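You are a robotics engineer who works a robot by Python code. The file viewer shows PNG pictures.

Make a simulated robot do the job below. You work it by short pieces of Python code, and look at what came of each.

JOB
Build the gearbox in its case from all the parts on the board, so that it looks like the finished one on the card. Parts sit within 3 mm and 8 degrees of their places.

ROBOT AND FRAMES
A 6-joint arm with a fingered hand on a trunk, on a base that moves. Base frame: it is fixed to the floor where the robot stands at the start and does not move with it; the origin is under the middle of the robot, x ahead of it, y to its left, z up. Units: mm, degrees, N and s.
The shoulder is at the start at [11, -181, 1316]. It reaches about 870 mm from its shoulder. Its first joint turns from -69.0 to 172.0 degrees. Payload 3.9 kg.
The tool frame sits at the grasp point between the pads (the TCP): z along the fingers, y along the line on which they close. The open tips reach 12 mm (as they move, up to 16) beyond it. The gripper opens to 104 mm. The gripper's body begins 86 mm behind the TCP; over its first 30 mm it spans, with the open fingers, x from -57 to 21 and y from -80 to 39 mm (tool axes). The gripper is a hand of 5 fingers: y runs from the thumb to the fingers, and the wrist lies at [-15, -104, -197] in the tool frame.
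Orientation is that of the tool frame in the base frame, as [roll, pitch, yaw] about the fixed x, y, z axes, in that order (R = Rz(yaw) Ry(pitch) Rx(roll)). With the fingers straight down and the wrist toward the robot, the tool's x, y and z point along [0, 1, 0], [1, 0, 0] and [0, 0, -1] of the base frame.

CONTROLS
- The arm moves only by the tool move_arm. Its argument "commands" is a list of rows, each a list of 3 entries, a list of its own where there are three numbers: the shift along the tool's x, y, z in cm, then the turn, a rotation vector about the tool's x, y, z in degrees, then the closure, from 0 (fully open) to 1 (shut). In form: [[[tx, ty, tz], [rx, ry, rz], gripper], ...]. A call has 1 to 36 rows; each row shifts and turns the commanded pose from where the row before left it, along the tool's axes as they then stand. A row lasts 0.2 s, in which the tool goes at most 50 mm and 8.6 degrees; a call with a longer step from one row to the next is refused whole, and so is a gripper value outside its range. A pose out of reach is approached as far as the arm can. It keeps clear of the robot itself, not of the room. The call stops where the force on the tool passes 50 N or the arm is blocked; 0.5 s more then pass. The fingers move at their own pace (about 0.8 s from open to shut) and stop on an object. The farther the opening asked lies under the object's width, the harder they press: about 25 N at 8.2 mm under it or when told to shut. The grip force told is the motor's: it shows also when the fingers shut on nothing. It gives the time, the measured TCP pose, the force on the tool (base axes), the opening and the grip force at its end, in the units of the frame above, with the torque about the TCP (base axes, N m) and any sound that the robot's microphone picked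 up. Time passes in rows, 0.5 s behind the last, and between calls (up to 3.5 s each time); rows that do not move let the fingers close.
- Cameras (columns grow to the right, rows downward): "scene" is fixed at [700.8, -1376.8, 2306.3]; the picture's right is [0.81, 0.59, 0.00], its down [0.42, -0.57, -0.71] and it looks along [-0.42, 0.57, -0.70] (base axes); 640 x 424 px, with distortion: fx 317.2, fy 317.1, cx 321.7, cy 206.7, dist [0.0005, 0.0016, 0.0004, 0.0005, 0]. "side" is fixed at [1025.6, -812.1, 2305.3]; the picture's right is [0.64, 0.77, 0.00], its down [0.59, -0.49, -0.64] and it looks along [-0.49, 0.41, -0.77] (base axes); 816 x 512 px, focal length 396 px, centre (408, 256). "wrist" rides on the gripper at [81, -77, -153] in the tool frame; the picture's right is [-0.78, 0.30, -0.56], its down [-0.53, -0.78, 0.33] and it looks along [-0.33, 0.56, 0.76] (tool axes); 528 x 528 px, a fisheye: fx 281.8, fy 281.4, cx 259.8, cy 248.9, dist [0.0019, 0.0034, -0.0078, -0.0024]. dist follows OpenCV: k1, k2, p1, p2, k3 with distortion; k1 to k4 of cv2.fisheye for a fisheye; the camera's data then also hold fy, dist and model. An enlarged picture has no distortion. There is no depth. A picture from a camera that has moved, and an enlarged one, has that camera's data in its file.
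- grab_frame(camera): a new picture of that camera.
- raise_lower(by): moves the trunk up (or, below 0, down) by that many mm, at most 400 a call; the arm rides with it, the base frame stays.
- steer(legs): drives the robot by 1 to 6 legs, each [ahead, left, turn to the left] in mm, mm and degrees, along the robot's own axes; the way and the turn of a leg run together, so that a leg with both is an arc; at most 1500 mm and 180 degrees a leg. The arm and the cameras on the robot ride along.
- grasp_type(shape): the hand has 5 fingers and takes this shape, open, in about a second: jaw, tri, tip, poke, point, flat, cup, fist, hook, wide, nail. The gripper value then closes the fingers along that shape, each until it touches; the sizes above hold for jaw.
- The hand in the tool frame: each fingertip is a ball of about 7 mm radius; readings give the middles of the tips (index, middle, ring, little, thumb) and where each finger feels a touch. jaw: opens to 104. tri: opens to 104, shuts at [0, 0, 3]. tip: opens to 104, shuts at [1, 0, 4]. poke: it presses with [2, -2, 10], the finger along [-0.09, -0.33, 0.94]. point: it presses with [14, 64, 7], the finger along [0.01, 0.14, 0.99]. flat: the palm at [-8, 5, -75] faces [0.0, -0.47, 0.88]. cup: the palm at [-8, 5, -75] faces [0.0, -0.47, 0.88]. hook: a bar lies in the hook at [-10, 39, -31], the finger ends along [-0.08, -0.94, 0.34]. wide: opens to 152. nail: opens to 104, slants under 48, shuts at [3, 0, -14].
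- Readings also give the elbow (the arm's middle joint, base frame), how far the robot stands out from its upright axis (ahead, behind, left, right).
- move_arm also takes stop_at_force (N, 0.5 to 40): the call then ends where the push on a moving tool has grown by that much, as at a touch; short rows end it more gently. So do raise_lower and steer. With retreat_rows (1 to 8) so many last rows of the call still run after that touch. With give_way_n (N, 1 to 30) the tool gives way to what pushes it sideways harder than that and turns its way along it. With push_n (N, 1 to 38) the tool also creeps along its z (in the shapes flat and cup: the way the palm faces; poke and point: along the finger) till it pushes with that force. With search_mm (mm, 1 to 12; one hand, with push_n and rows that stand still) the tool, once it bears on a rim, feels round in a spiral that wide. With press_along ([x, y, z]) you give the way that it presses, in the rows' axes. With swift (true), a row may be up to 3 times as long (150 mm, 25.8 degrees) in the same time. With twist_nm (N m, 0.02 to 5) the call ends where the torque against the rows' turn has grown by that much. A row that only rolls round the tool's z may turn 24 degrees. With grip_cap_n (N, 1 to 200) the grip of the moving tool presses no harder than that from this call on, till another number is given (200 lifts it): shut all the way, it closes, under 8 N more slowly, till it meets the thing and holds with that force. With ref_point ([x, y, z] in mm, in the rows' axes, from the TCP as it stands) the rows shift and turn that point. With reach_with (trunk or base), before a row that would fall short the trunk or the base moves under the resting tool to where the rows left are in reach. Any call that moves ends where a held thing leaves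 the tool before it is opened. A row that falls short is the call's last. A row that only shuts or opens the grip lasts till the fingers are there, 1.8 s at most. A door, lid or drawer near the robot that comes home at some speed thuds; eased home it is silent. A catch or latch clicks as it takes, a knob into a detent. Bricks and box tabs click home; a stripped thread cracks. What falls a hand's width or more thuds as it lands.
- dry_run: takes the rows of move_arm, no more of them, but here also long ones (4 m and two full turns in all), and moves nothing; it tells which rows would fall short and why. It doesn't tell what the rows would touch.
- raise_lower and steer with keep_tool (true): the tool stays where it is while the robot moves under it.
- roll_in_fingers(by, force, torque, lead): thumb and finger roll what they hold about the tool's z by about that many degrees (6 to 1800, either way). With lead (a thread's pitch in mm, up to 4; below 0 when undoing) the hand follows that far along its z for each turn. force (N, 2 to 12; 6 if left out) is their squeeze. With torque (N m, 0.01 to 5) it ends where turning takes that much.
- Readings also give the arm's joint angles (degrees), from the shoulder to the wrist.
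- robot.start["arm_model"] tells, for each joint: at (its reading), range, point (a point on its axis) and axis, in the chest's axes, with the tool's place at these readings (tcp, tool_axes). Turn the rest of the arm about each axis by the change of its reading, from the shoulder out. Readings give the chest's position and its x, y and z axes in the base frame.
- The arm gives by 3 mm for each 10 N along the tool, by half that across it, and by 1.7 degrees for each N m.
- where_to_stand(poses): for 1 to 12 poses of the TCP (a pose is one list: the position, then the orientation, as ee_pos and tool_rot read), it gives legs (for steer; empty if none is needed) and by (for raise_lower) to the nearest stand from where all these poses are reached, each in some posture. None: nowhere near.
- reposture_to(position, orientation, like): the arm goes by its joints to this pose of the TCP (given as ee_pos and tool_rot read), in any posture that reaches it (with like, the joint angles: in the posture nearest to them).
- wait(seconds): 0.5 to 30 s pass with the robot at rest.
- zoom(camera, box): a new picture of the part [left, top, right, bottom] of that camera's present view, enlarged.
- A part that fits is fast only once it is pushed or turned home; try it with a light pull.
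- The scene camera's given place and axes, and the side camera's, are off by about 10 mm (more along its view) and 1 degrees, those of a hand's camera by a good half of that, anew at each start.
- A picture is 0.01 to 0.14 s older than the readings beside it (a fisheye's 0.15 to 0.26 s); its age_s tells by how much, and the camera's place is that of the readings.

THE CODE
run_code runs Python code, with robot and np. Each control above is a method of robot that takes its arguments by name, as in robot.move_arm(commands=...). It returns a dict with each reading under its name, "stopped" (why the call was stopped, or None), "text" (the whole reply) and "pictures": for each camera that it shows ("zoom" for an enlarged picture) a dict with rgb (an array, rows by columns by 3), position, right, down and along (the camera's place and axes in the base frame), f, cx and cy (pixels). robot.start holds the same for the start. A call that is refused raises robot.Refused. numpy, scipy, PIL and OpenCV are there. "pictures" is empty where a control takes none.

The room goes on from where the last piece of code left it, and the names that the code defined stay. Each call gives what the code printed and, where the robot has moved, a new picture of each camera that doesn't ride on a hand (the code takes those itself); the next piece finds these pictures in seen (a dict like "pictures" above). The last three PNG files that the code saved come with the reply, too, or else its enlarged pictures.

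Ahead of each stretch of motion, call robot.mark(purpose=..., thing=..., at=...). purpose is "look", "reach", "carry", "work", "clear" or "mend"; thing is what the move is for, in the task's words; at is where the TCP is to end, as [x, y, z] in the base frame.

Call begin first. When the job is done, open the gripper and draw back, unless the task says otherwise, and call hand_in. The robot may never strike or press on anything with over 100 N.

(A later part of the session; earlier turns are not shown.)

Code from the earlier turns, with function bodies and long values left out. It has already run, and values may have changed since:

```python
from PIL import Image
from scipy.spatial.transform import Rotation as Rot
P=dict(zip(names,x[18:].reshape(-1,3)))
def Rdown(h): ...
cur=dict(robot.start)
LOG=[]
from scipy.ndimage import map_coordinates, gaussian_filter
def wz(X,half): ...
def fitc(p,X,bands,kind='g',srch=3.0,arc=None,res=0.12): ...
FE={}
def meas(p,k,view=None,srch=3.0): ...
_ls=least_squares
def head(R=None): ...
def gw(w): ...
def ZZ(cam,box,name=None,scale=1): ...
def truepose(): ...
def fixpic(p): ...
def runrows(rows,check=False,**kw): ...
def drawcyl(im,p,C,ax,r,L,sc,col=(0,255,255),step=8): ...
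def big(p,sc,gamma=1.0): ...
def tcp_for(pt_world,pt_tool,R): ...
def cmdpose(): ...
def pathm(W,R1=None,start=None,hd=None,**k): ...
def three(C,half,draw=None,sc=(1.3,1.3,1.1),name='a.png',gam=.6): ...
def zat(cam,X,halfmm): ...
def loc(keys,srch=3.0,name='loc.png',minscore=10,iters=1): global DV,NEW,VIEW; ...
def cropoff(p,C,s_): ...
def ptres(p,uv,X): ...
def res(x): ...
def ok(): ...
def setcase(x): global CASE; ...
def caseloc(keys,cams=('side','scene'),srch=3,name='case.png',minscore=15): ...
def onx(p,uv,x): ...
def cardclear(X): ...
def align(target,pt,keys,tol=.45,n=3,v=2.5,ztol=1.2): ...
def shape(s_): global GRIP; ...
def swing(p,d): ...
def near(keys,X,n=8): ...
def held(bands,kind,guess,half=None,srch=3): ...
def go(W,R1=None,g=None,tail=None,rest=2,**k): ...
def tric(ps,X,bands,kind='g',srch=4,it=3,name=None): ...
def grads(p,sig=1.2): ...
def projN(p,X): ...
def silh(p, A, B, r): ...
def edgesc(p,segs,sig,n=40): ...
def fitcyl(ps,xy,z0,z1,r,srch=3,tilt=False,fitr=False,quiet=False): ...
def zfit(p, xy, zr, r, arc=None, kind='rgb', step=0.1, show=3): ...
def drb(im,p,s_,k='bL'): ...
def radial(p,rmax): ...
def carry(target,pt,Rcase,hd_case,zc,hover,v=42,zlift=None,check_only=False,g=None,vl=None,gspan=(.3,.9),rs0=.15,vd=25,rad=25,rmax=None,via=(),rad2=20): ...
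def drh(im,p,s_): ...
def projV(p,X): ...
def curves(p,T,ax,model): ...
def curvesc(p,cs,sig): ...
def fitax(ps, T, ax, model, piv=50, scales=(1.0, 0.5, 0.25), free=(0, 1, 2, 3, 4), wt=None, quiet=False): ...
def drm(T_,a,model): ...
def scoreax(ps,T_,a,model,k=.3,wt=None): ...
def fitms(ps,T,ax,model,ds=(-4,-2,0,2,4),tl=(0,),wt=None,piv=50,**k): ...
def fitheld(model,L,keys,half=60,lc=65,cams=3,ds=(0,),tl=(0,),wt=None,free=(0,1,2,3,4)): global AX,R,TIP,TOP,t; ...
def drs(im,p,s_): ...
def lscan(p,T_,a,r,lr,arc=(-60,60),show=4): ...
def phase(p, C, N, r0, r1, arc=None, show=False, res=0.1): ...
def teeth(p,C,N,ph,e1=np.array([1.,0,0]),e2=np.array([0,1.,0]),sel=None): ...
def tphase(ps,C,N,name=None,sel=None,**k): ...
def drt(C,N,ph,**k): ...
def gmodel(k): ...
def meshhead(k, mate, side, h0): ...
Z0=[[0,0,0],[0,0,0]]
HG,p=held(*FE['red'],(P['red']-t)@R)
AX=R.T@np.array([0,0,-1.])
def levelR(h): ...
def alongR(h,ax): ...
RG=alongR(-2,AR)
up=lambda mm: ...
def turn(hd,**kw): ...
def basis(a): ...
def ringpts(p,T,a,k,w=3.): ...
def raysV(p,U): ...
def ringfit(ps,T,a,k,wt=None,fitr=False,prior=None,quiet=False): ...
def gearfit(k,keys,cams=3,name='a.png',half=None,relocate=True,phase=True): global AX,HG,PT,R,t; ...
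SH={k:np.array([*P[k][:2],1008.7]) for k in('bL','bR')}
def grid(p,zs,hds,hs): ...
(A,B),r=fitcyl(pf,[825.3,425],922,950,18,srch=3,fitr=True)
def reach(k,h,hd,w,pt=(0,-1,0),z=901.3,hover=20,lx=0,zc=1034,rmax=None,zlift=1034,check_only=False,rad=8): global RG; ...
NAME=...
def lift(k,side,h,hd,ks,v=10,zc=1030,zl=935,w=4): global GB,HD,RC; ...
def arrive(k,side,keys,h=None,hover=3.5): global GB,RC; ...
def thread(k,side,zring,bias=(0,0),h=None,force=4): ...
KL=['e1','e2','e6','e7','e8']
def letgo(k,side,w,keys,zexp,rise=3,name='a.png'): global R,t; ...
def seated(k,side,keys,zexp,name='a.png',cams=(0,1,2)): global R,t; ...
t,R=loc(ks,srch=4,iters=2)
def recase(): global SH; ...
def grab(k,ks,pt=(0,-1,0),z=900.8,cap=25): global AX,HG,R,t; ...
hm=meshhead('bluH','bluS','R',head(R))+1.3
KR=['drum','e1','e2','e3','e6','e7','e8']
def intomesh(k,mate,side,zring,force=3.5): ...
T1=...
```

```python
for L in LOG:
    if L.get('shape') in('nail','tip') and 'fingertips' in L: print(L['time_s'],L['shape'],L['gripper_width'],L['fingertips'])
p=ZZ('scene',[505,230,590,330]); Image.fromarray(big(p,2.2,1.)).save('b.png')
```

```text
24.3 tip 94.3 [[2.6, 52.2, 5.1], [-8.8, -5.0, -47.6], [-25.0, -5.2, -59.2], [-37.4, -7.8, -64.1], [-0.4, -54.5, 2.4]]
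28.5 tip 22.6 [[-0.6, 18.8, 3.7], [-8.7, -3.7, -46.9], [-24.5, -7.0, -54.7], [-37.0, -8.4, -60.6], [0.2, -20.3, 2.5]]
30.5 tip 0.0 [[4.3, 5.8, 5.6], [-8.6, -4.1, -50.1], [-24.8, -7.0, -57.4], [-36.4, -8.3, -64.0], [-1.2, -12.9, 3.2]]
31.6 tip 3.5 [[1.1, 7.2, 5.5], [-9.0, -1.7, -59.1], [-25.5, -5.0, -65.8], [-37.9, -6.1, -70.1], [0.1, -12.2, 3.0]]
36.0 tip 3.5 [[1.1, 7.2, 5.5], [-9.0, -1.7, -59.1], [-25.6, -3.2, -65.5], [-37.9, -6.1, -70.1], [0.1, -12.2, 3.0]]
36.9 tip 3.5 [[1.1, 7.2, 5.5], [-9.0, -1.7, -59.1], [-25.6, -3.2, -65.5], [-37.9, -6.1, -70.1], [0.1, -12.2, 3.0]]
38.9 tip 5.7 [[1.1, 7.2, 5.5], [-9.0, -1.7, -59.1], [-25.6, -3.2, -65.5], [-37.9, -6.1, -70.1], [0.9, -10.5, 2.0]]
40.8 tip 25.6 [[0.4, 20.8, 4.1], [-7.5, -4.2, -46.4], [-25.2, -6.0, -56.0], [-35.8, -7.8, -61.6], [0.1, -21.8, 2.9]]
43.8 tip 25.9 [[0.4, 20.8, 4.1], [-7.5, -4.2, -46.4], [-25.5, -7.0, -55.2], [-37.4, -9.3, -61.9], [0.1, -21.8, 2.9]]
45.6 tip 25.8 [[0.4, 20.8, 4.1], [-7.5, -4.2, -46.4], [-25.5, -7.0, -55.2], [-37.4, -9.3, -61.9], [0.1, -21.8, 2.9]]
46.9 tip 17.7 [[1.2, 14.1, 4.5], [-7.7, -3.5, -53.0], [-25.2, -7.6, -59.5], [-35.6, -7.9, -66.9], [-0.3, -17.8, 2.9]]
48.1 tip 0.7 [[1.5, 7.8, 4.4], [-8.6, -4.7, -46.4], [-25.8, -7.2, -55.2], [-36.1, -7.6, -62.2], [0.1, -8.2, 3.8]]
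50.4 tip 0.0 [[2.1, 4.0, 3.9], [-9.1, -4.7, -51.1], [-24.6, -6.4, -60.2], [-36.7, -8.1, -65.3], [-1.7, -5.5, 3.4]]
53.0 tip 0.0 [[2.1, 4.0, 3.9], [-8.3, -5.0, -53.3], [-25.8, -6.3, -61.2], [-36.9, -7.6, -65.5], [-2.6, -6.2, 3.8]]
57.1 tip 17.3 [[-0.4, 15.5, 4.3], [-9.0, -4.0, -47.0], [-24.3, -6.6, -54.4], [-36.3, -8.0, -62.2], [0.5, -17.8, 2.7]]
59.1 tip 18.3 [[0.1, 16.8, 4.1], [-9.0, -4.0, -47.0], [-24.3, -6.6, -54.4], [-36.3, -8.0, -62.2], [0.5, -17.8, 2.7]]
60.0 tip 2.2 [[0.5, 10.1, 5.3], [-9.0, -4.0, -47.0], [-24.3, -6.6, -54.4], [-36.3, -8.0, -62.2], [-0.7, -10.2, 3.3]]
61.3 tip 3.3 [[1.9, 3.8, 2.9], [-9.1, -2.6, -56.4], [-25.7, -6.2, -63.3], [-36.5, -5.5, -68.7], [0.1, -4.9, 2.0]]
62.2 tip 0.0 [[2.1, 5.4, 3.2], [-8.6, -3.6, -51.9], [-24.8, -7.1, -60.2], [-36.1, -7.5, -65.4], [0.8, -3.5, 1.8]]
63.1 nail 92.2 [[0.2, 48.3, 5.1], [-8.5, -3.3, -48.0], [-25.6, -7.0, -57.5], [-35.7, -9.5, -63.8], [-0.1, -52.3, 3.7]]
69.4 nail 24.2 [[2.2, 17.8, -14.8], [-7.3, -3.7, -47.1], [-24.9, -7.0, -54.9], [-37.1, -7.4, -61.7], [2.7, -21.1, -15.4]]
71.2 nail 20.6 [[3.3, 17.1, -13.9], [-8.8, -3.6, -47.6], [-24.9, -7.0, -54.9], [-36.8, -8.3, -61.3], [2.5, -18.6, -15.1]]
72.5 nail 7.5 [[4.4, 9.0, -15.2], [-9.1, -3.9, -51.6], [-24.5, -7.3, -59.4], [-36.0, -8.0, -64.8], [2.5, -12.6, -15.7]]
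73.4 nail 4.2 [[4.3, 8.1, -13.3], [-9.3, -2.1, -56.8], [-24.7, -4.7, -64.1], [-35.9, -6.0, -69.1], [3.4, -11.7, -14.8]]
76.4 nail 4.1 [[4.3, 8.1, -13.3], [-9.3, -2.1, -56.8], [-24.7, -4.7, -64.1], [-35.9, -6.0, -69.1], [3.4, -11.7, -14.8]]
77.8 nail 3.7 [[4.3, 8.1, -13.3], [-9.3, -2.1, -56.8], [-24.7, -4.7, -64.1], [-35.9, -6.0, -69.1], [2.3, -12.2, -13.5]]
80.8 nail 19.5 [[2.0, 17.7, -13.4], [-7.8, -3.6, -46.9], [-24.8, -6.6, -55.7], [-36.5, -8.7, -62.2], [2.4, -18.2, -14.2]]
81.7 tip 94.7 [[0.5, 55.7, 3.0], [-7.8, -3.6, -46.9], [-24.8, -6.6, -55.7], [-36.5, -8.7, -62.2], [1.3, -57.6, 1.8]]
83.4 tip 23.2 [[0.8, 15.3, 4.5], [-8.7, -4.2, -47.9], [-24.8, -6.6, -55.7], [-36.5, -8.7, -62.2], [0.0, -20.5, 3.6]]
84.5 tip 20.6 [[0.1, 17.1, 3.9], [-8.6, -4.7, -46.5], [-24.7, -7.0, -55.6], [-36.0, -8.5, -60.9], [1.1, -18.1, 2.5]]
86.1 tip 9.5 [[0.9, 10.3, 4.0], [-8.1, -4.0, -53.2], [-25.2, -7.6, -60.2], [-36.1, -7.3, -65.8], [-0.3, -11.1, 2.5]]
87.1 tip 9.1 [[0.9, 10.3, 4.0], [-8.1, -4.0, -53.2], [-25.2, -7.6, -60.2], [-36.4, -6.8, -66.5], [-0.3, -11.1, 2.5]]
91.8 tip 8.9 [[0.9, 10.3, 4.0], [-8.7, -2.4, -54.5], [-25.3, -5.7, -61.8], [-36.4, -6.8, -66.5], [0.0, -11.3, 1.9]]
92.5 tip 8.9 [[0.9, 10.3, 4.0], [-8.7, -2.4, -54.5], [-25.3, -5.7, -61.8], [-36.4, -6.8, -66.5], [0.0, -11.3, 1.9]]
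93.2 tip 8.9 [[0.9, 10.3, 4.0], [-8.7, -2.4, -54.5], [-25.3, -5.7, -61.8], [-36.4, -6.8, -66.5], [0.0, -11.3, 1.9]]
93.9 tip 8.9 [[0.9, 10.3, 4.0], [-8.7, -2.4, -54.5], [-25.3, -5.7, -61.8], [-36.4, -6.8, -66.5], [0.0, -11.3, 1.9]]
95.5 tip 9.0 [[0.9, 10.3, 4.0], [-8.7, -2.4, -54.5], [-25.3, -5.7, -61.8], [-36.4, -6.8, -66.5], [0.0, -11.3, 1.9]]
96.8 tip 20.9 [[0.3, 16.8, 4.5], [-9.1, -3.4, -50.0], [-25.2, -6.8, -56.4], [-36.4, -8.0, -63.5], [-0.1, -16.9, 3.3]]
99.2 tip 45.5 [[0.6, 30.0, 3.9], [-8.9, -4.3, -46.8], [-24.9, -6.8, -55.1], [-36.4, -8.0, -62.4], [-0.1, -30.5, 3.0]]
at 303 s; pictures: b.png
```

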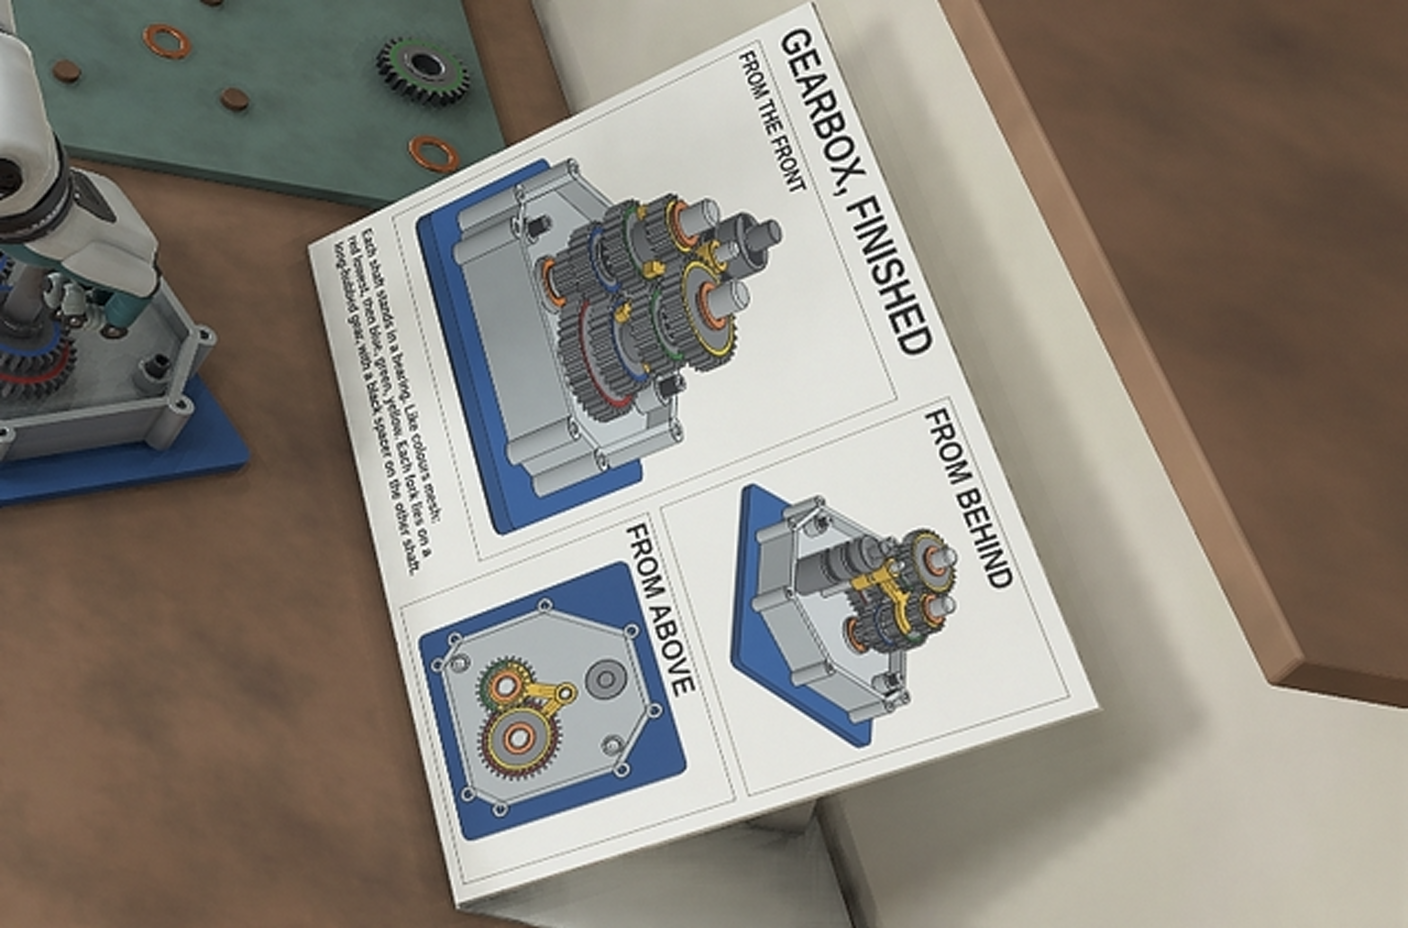

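```python
V=[]
for k in('sp1','sp2'):
    FE[k]=([(8.5,10.2),(11.3,13)],'g')
    X,v=tric([zat(c,P[k],22) for c in('scene','side')],[*P[k][:2],897.4],*FE[k],name=k); V+=v
    Ys=[fitc(zat(c,P[k],22),[*P[k][:2],897.4],*FE[k])[0] for c in('scene','side')]; print(Ys); P[k]=np.mean(Ys,0)
grid(P['sp1'],[883,1034],range(65,96,5),range(20,141,10))
Image.fromarray(big(zat('side',P['sp1'],90),1.4,.8)).save('b.png')
```

```text
sp1 [549.42 439.14 896.24] res [0.08, 0.08] [(np.float64(9.0), 10), (np.float64(9.0), 22)]
[array([549.61, 437.54, 897.4 ]), array([549.75, 438.18, 897.4 ])]
sp2 [724.   498.06 895.57] res [0.14, 0.14] [(np.float64(9.1), 9), (np.float64(8.8), 11)]
[array([724.09, 495.48, 897.4 ]), array([724.19, 496.61, 897.4 ])]
        20   30   40   50   60   70   80   90  100  110  120  130  140
  65     .    .    .    .    .  -12   -5    1    8   12   10    7    3
  70     .    .    .  -14   -7    1   10   18   20   22   20   16   11
  75     .  -14   -8    0    8   13   13   14   16   16   16   18   22
  80    -6    0    5   10    9    8    .    .    .    .    .  -13    0
  85     .    0    8    .    .    .    .    .    .    .    .    .    .
  90     .    .    .    .    .    .    .    .    .    .    .    .    .
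  95     .    .    .    .    .    .    .    .    .    .    .    .    .
at 303 s; pictures: b.png
```

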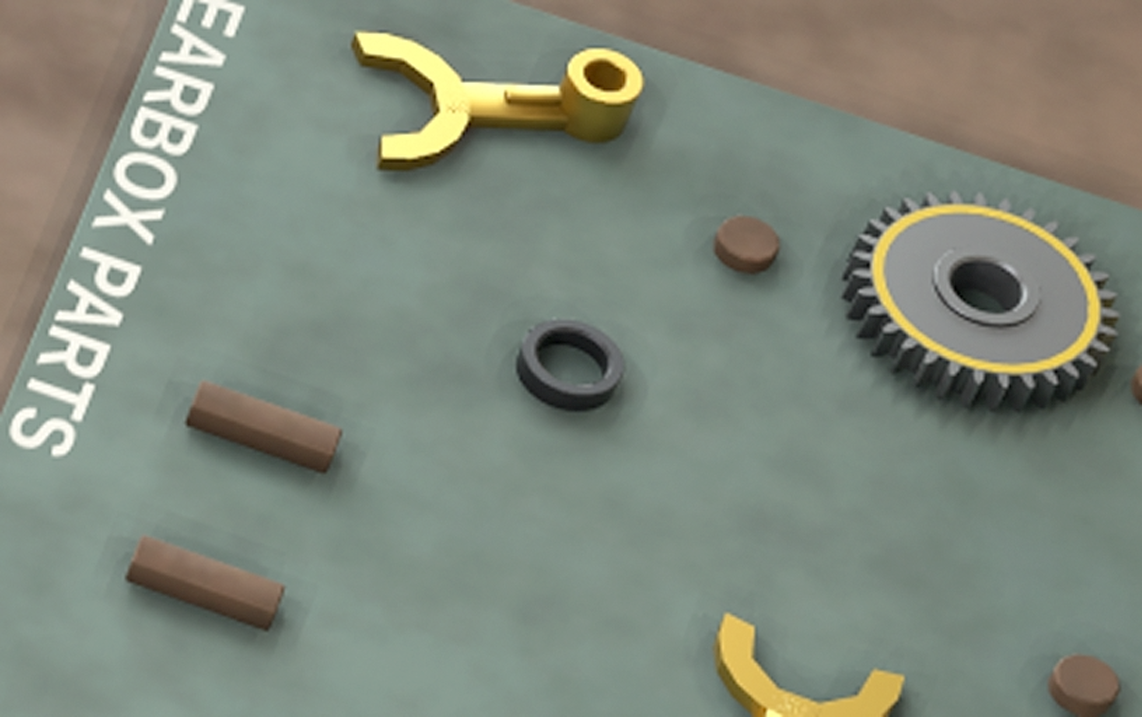

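```python
P['sp1']=np.array([549.5,438.7,896.6]); P['sp2']=np.array([724.1,497.2,896.6])
def reach2(k,h,hd,w,shp,pt,ztcp,hover,zc=1036,rmax=None,zlift=None,check_only=False,R1=None):
    global RG
    RG=Rdown(h) if R1 is None else R1; tg=tcp_for([*P[k][:2],0],[pt[0],pt[1],0],RG); tg[2]=ztcp; th=tg+[0,0,hover]
    d=cur['robot x, y, heading'][2]-hd; Rz=Rot.from_euler('z',d,degrees=True).as_matrix(); mid=radial([th[0],th[1],zc],rmax); upp=swing(mid,d); tc=cmdpose()[0]
    W=[[tc[0],tc[1],zlift or zc],upp]; W2=[th] if np.linalg.norm(mid[:2]-th[:2])<1 else [[th[0],th[1],zc],th]
    print('  up',upp,'margins',pathm(W,Rz@RG,rspan=(.4,1)),pathm(W2+[tg],RG,start=(mid,RG),hd=hd))
    if check_only: return
    robot.mark(purpose='reach',thing=NAME[k],at=np.round(tg,1).tolist())
    go(W,Rz@RG,rspan=(.4,1),v0=6,rad=8,far=True,rest=0); ok()
    if shp and shp!=cur['shape']: shape(shp)
    turn(hd)
    go(W2,RG,gw(w),gspan=(0,.45),v=30,v1=6,rad=20,far=True,rest=3); ok()
reach2('sp1',105,71,36,'nail',(2.5,-1.5),883,16,check_only=True)
reach2('sp1',105,71,36,'nail',(2.5,-1.5),883,16)
ks=['fork1','yelL','fork2','grnH','yelS']
t,R=loc(ks,srch=4,iters=2); print(cur['fingertips'])
o=meas(fixpic(wz(P['sp1'],22)),'sp1'); print(o['Y'],o['r'],o['s'])
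recase()
_=three(P['sp1']+[0,0,8],40,lambda im,p,s_:(drawcyl(im,p,np.array([*o['Y'][:2],890.4]),[0,0,1],12.5,7,s_)))
```

```text
up [ 661.19   12.99 1036.  ] margins [23, 20, 18, 20, 24, 25, 23, 22] [23, 25, 29, 32, 33, 31]
  up [ 661.19   12.99 1036.  ] margins [23, 20, 18, 20, 24, 25, 23, 22] [23, 25, 29, 32, 33, 31]
t 304.6 pos [660.5, 12.8, 1036.5] F [0.0, 0.3, 0.1] T [-0.03, 0.01, 0.01] w 64.7 gf 0.0 stop  []
  rows 8 free est [ 661.19   12.99 1036.  ] q [15, 35, 0, 122, 53, -93, -8]
shape nail [0.3, -0.6, -0.8]
t 308.0 pos [553.8, 435.0, 1035.6] F [0.1, 0.2, 0.4] T [0.03, -0.01, 0.02] w 104.0 gf 0.0 stop  []
  base [134.0, 106.5, 70.2]
t 310.8 pos [551.9, 441.0, 901.1] F [0.6, -0.8, 0.5] T [-0.02, -0.01, 0.0] w 36.6 gf 0.0 stop  ['mean force: [-0.02, 0.07, -0.29]']
  rows 9 free est [551.53 440.8  899.  ] q [7, 24, 0, 108, 42, -80, -24]
loc [551.93 439.56 898.96] off [ 0.03 -1.44 -2.14] tilt [-0.17  0.07] head 104.77 fork1:0.05 fork2:0.19 yelS:0.09
[[2.4, 25.4, -13.6], [-9.7, -3.5, -46.9], [-24.9, -7.5, -56.2], [-36.0, -7.9, -61.7], [0.6, -26.3, -14.9]]
[550.86 439.3  896.6 ] 12.800000000000004 9.791074070926639
case [-6.31 -5.77  1.16] e1:0.6 e2:0.1 e3:0.8 e4:1.0 e5:1.0 e6:0.6 e7:0.3 e8:0.3 drum:0.7 e1:0.3 e2:1.6 e3:0.2 e4:0.4 e5:0.4 e6:1.0 e7:1.0 e8:0.3 drum:1.6
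case moved [ 0.49 -0.21  0.  ]
at 311 s; pictures: scene, side, loc.png, a.png
```

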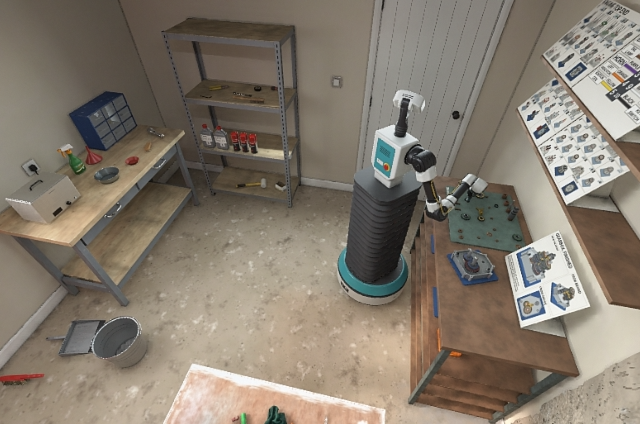

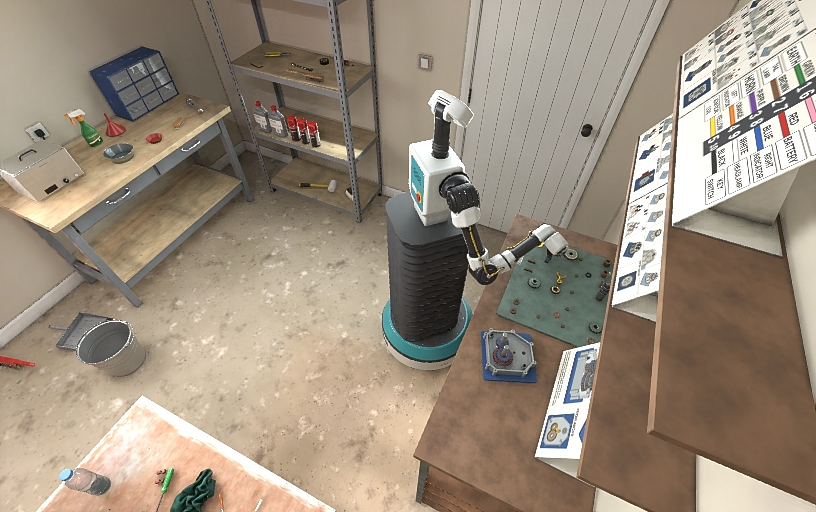

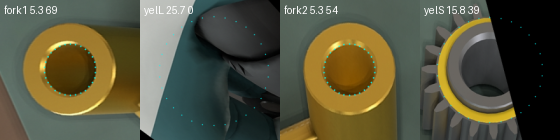

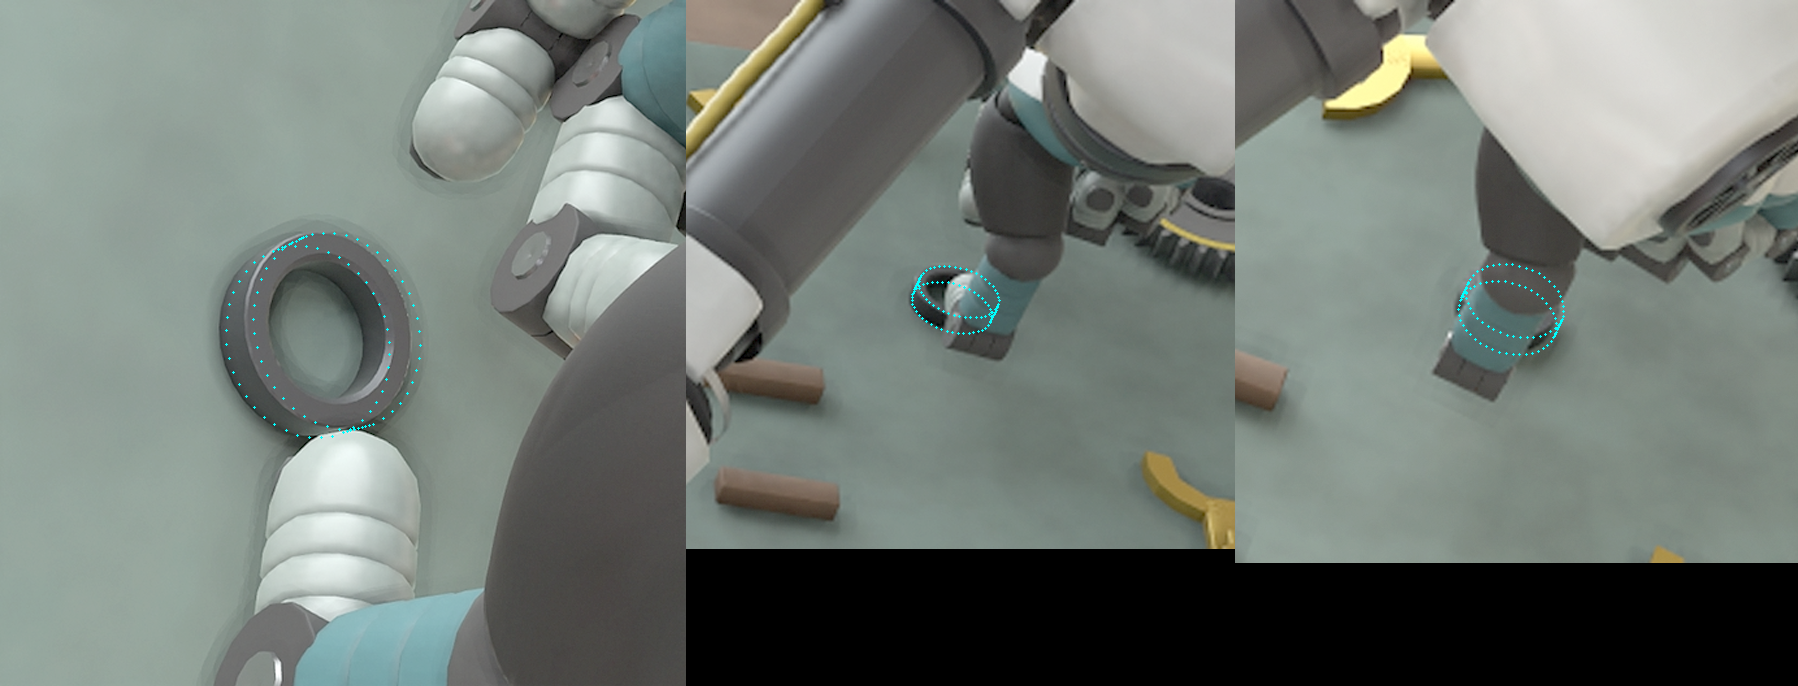

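```python
MS=[('c',11.9,0,(-90,90)),('c',11.9,0,(90,270)),('c',9.7,0,(-90,90)),('c',9.7,0,(90,270)),('c',12.5,6.5,(-70,70)),('c',9,.7,(110,250))]
def flatfit(p,X,M,srch=2.5):
    X=np.array(X,float); a=np.array([0,0,-1.]); g=np.arange(-srch,srch+.01,.5); sg=max(1.,round(.3*p['f']/np.linalg.norm(X-p['position']),1))
    X=max((X+[u,v,0] for u in g for v in g),key=lambda Y:curvesc(p,curves(p,Y,a,M),sg))
    return fitax([p],X,a,M,piv=0,scales=(.2,),free=(0,1))[0]
pw=fixpic(wz(P['sp1'],22)); Y=flatfit(pw,[*P['sp1'][:2],897.4],MS)
im=big(pw,1.2,.6); drm(Y,np.array([0,0,-1.]),MS)(im,pw,1.2); Image.fromarray(im).save('b.png')
def nailgrab(Y,pt=(2,-.8,0),cap=5):
    t,R=truepose(); tg=tcp_for(Y,pt,R); tg[2]=881
    go([[tg[0],tg[1],t[2]-5],tg],v=4,v0=3,v1=2.5,rad=2,kw=dict(stop_at_force=3),rest=0)
    print(cur['fingertips'])
nailgrab(Y)
t,R=loc(['fork1','fork2','yelS'],name=None)
pw=fixpic(wz(P['sp1'],22)); Y=flatfit(pw,Y,MS); print((Y-t)@R)
_=three(Y,30,drm(Y,np.array([0,0,-1.]),MS))
```

```text
fit top [549.76 438.54 897.4 ] tilt [0. 0.] score 14.4
t 312.6 pos [551.2, 441.2, 884.4] F [1.6, 0.5, 2.4] T [0.05, 0.08, 0.01] w 35.8 gf 0.1 stop stopped in row 5: the force on the tool changed by as much as was aske ['touch: [[4.4, 20.9, -6.8], -, -, -, -]']
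  rows 5 NOT free est [551.2 441.2 884.4] q [6, 23, 0, 106, 41, -78, -26]
[[2.5, 24.4, -14.3], [-9.7, -3.5, -46.9], [-24.9, -7.5, -56.2], [-36.0, -7.9, -61.7], [0.6, -26.3, -14.9]]
loc [551.45 441.33 882.8 ] off [ 0.25  0.13 -1.6 ] tilt [-0.08  0.03] head 104.61 fork1:0.02 fork2:0.02
fit top [549.6  438.68 897.4 ] tilt [0. 0.] score 15.2
[  2.48  -2.09 -14.6 ]
at 313 s; pictures: scene, side, b.png, a.png
```

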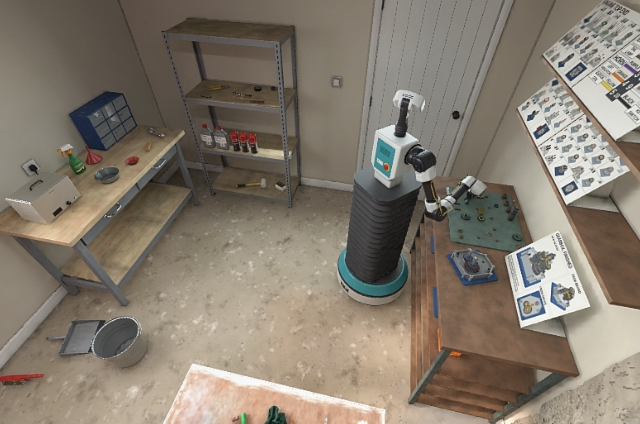

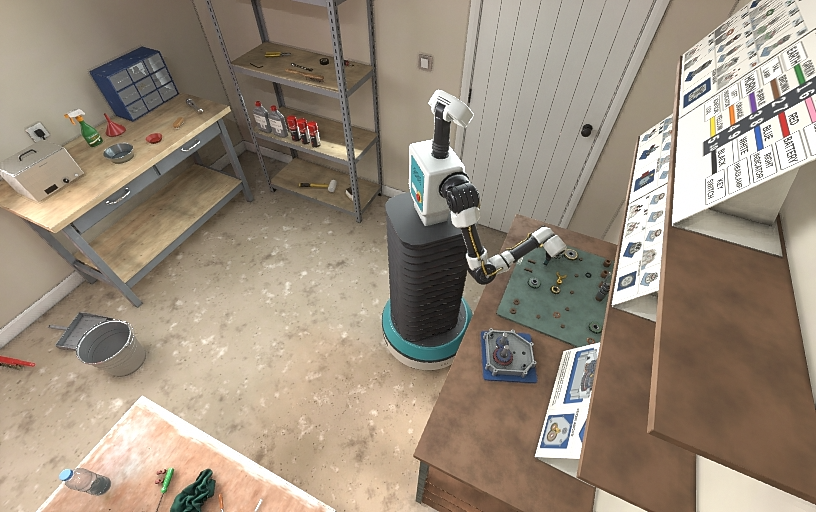

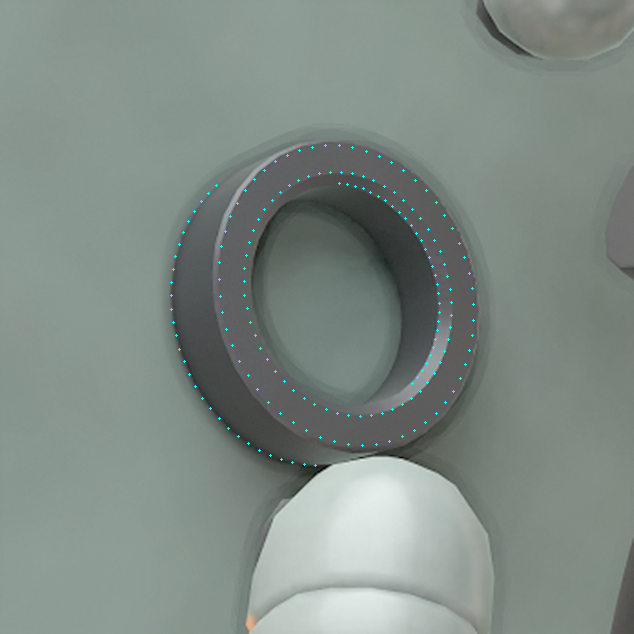

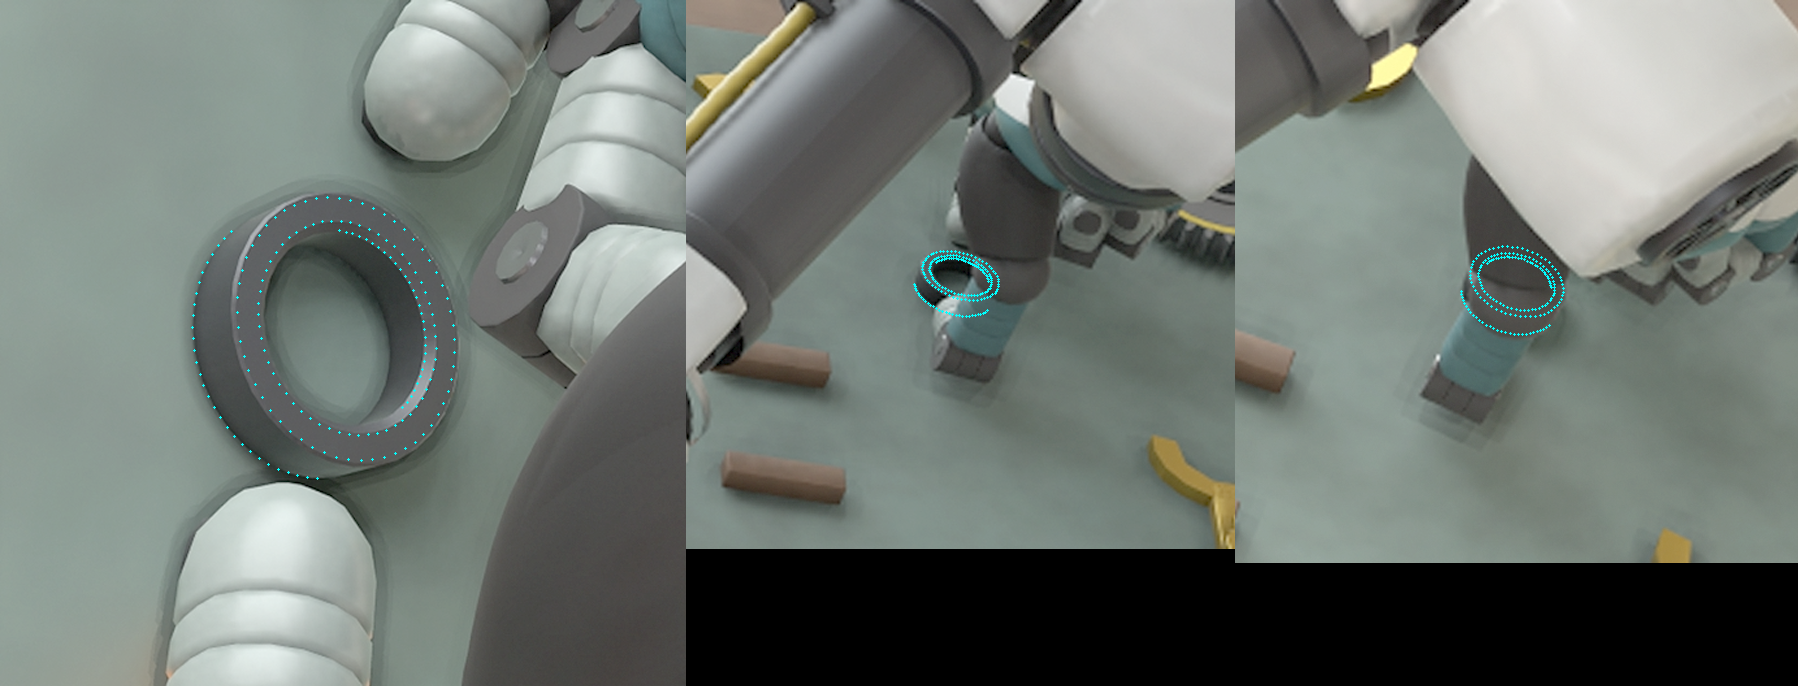

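```python
runrows([Z0+[1.0],Z0+[1.0]],grip_cap_n=5,push_n=3); ok(); print(cur['fingertips'])
robot.mark(purpose='carry',thing='black spacer',at=[712,-77,990])
t,R=truepose()
go([t+[0,0,14]],v=6,v0=3,v1=4,check=False,rest=2); print(cur['fingertips']); ok()
t,R=loc(['fork1','fork2','yelS'],name=None)
C=t+R@np.array([2.5,-1.5,-14.6])
_=three(C,30,None)
```

```text
t 314.8 pos [551.1, 440.8, 884.2] F [1.8, -0.6, 3.8] T [0.0, -0.01, -0.04] w 20.1 gf 4.7 stop  ['mean force: [1.17, -0.26, 3.73]', 'touch: [[2.1, 11.8, -11.0], -, -, -, [2.2, -12.9, -11.9]]']
  rows 2 NOT free est [551.35 440.93 882.6 ] head 104.6 q [6, 23, 0, 106, 41, -78, -26]
[[2.8, 16.9, -14.9], [-8.9, -3.0, -57.3], [-25.5, -6.6, -63.0], [-37.3, -6.0, -68.6], [3.4, -19.2, -14.5]]
t 315.9 pos [552.0, 442.1, 894.7] F [-0.1, -0.2, -0.2] T [-0.04, 0.01, 0.02] w 19.7 gf 5.0 stop  ['mean force: [0.63, -0.15, 0.14]', 'touch: [[2.4, 13.0, -13.0], -, -, -, [2.6, -13.4, -12.3]]']
  rows 5 free est [551.35 440.93 896.6 ] q [7, 24, 0, 108, 42, -79, -25]
[[2.8, 16.9, -14.9], [-8.9, -3.0, -57.3], [-25.5, -6.6, -63.0], [-37.3, -6.0, -68.6], [3.0, -18.2, -14.7]]
loc [551.85 441.22 895.4 ] off [-0.15 -0.88  0.7 ] tilt [-0.14  0.13] head 104.78 fork1:0.06 fork2:0.19 yelS:0.08
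at 316 s; pictures: scene, side, a.png
```

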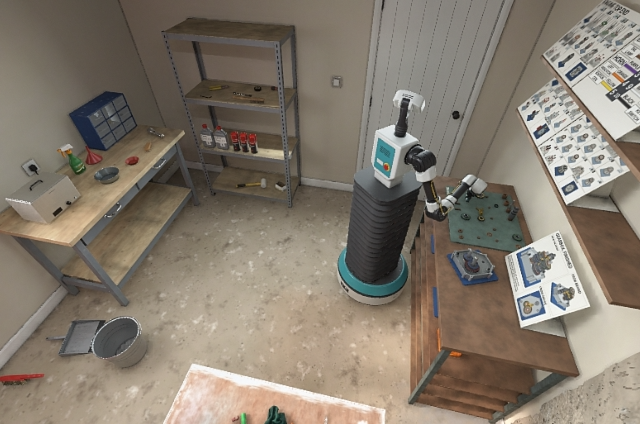

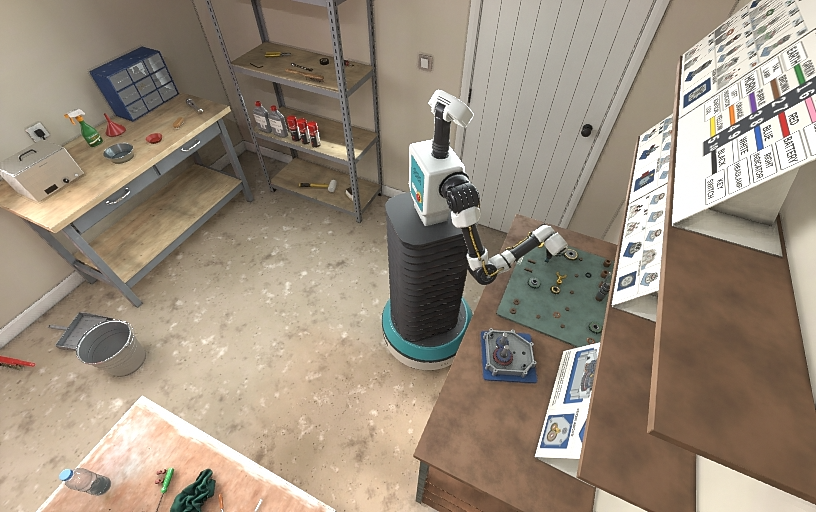

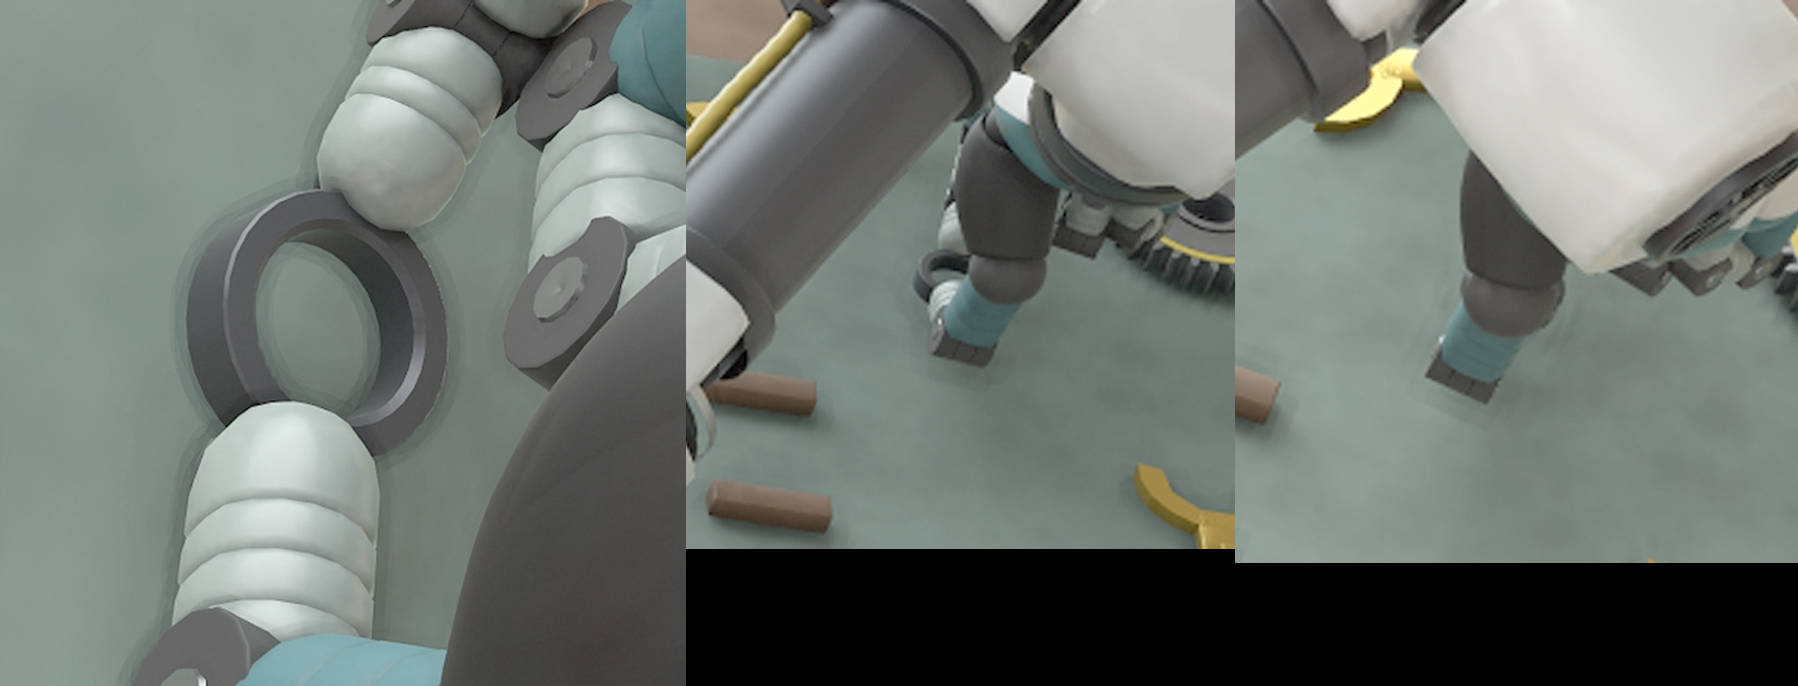

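```python
def trackfit(ps,T,a,model,piv=0,ds=(1.0,.7,.5,.35,.25,.25),prior=None,free=(0,1,2,3,4),quiet=False,mask=None,thr=.6):
    T=np.array(T,float); a=np.array(a,float); free=list(free)
    for d in ds:
        obs=[]
        for p in ps:
            sc=p['f']/np.linalg.norm(T-p['position']); G=grads(p,1.0); cs=curves(p,T,a,model); U=np.concatenate(cs); Tn=np.concatenate([np.gradient(c,axis=0) for c in cs]); Tn/=np.linalg.norm(Tn,axis=1)[:,None]; N=np.c_[-Tn[:,1],Tn[:,0]]
            w=max(d*sc,1.5); s=np.linspace(-w,w,21); Q=U[:,None,:]+s[None,:,None]*N[:,None,:]
            m=np.sqrt(sum((map_coordinates(gx,[Q[...,1],Q[...,0]],order=1)*N[:,:1]+map_coordinates(gy,[Q[...,1],Q[...,0]],order=1)*N[:,1:])**2 for gx,gy in G))
            j=np.argmax(m*np.exp(-.5*(s/w)**2),1); mm=m[np.arange(len(j)),j]; g=(mm>thr)&(j>0)&(j<20)
            if mask: g&=mask(p,U)
            obs.append((p,U+s[j][:,None]*N,N,g*np.minimum(mm/2.5,1)/sc/(.08 if p['cam']=='wrist' else .25)))
        C0=T+a*piv
        def po(y):
            x=np.zeros(5); x[free]=y; b=a+np.radians([x[3],x[4],0]); b/=np.linalg.norm(b); return C0+x[:3]-b*piv,b
        def res(y):
            T_,b=po(y); r=[((np.concatenate(curves(p,T_,b,model))-U)*N).sum(1)*w for p,U,N,w in obs]
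            return np.concatenate(r+([np.atleast_1d(prior(T_,b))] if prior else []))
        s_=_ls(res,np.zeros(len(free)),loss='soft_l1'); T,a=po(s_.x)
    sco=sum(scoreax(ps,T,a,model,k=.1))
    if not quiet: print('track',T,'tilt',np.degrees(a[:2]),'score %.1f'%sco)
    return T,a,sco
def heldfit(model,guess,ax=(0,0,1.),half=22,cams=1,tilts=(-6,0,6),name='a.png',zsig=.4,piv=0):
    global HG,AX
    t,R=truepose(); C=t+R@np.array(guess); ps=[fixpic(wz(C,half)),zat('scene',C,half),zat('side',C,half)][:cams]; out=[]
    pr_=lambda T_,b:(((T_-t)@R)[2]-guess[2])/zsig*3
    for q in tilts:
        for dx,dy in((0,0),(1,0),(-1,0),(0,1),(0,-1)):
            b=np.array(ax)+np.radians([q,0,0]); out.append(trackfit(ps,C+R@np.array([dx,dy,0]),R@(b/np.linalg.norm(b)),model,piv=piv,prior=pr_,quiet=True))
    out.sort(key=lambda o:-o[2])
    for o in out[:3]: print('  in tool',(o[0]-t)@R,np.degrees((R.T@o[1])[:2]),'%.1f'%o[2])
    T1,a1,_=out[0]; HG=(T1-t)@R; AX=R.T@a1
    if name: three(T1,half+4,drm(T1,a1,model),name=name)
    return T1,a1
MS=[('c',11.9,0,(-90,90)),('c',11.9,0,(90,270)),('c',9.7,0,(-90,90)),('c',9.7,0,(90,270)),('c',12.5,6.5,(-70,50)),('c',9,.7,(110,250)),('c',9,6.4,(120,240))]
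T1,a1=heldfit(MS,[2.5,-1,-14.2],tilts=(-8,-4,0,4,8))
```

```text
in tool [  2.35  -0.56 -13.32] [-1.01  0.88] 15.0
  in tool [  2.43  -0.61 -13.43] [-1.07  0.81] 14.9
  in tool [  2.46  -0.62 -13.49] [-1.06  0.73] 14.9
at 316 s; pictures: a.png
```

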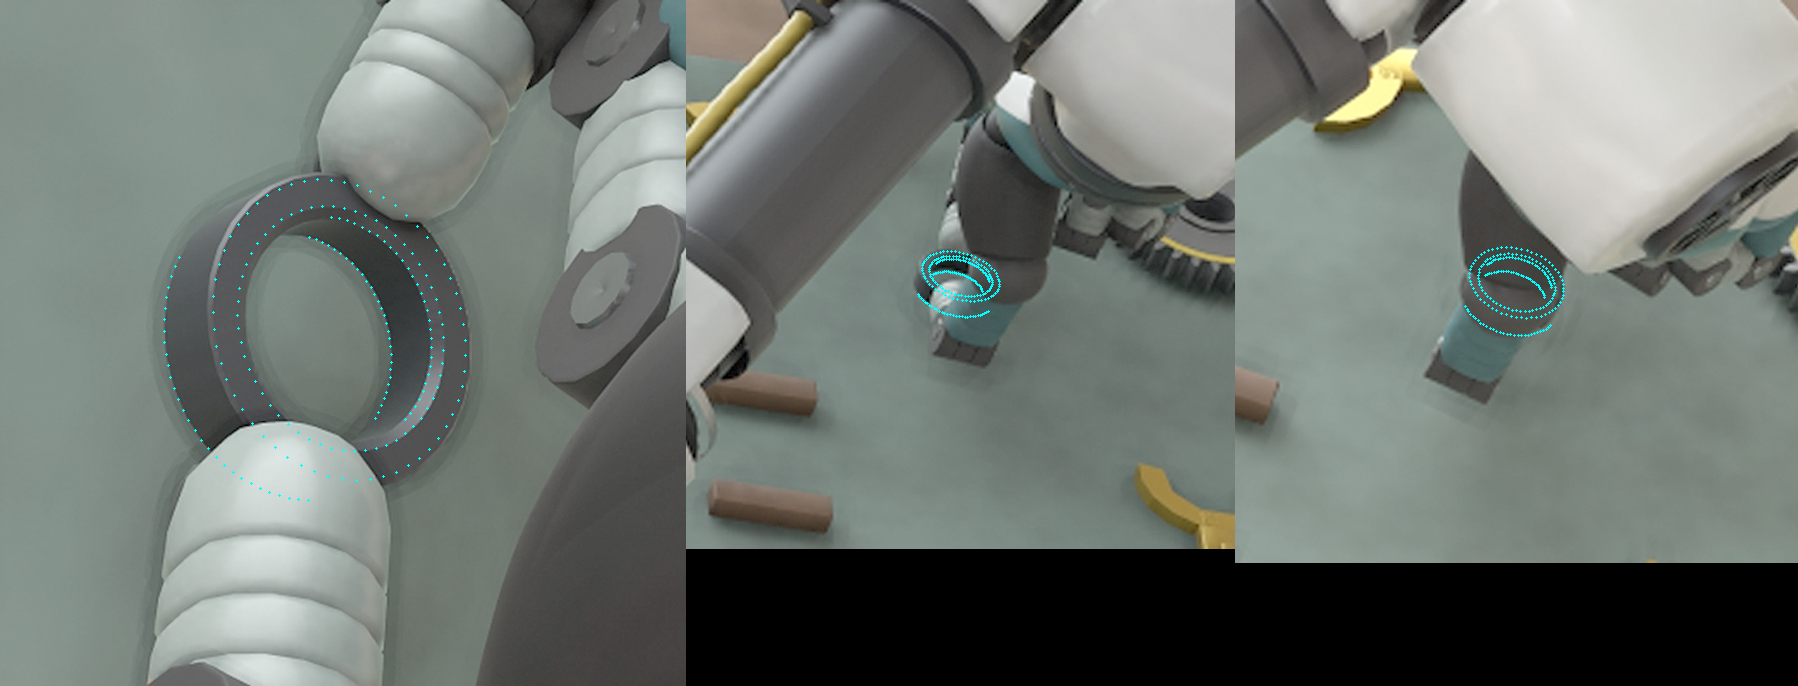

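```python
BOARD_SP=['sp2']
RC=levelR(56); GB=HG+7*AX; hg0=HG.copy()
carry(SH['bL'],GB,RC,22,1017,3,zlift=930,v=25,vl=6,vd=6)
KL=['e1','e2','e3','e6','e7','e8','drum','rail']
t,R=loc(KL,srch=4,iters=2)
T1,a1=heldfit(MS,hg0,AX,tilts=(0,),name=None); print(T1+7*a1-SH['bL'])
pw=fixpic(wz(SH['bL']-[0,0,30],35)); (A,B),r=fitcyl([pw,zat('scene',SH['bL']-[0,0,30],40),zat('side',SH['bL']-[0,0,30],40)],SH['bL'][:2],960,998,8.5,srch=1.5); print(B-SH['bL'])
def d_(im,p,s_): drm(T1,a1,MS)(im,p,s_); drawcyl(im,p,SH['bL'],[0,0,-1],8.5,40,s_,(255,0,0))
_=three(T1-[0,0,8],30,d_)
```

```text
up [ 659.72  416.73 1017.  ] head 104 margins [33, 32, 33, 28, 24, 21, 20] [21]
t 318.1 pos [653.1, 418.2, 1011.9] F [0.1, -0.3, 0.2] T [-0.02, -0.02, -0.02] w 5.3 gf 0.1 stop stopped in row 8: the held thing left the tool; the commanded pose is  ['heard: thud']
  rows 8 NOT free est [ 653.1  418.2 1011.9] q [16, 49, 0, 106, 67, -81, -19]
Traceback (most recent call last):
  File "code178", line 3, in <module>
    carry(SH['bL'],GB,RC,22,1017,3,zlift=930,v=25,vl=6,vd=6)
    ~~~~~^^^^^^^^^^^^^^^^^^^^^^^^^^^^^^^^^^^^^^^^^^^^^^^^^^^
  File "code112", line 11, in carry
    go(W,Rz@Rcase,g,rspan=(rs0,1),gspan=gspan,v=v,v0=vl or 6,rad=rad,far=True,rest=0); ok()
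                                                                                       ~~^^
  File "code70", line 3, in ok
    if cur['stopped']: raise RuntimeError('stopped: '+cur['stopped'])
                       ^^^^^^^^^^^^^^^^^^^^^^^^^^^^^^^^^^^^^^^^^^^^^^
RuntimeError: stopped: stopped in row 8: the held thing left the tool; the commanded pose is now the measured one
at 318 s; pictures: scene, side
```

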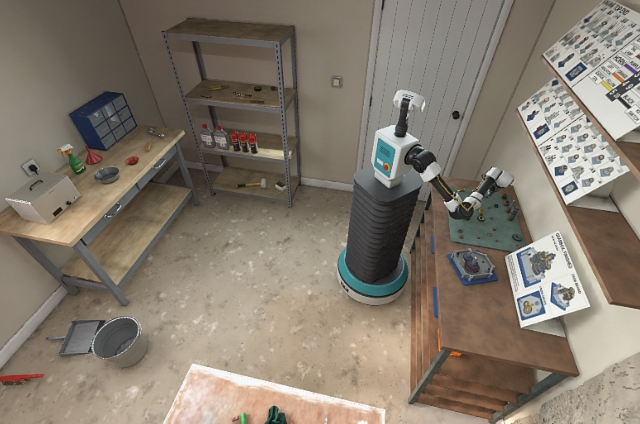

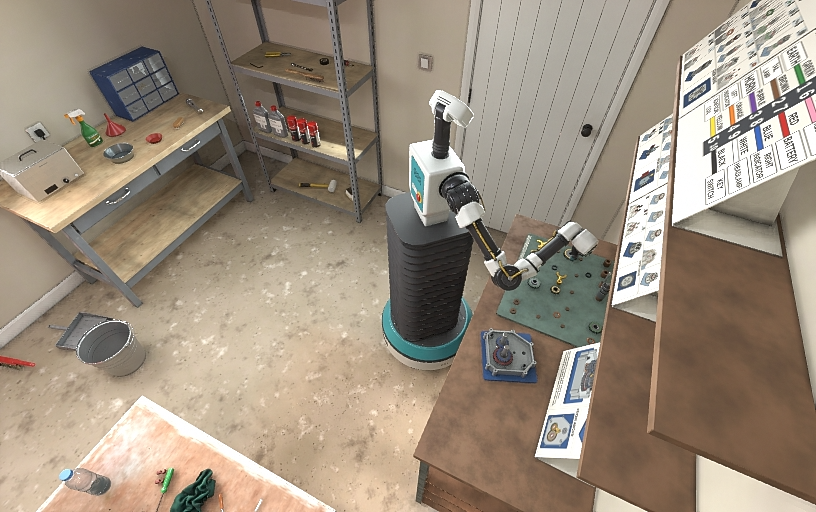

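```python
import inspect
r=robot.grab_frame(camera='side')
from PIL import Image
im=Image.fromarray(r['pictures']['side']['rgb'])
im.save('side_now.png')
print(P.keys())
```

```text
dict_keys(['bL', 'bR', 'bluH', 'bluS', 'brg1', 'brg2', 'd1', 'd2', 'dow1', 'dow2', 'drum', 'drumT', 'e1', 'e2', 'e3', 'e4', 'e5', 'e6', 'e7', 'e8', 'fork1', 'fork2', 'grnH', 'grnS', 'pad1', 'pad2', 'pad3', 'pad4', 'pad5', 'pad6', 'pad7', 'rail', 'railT', 'red', 'shI', 'shO', 'sp1', 'sp2', 'wash1', 'wash2', 'yelL', 'yelS', 'sR', 'sL', 'redS'])
at 318 s; pictures: side_now.png
```

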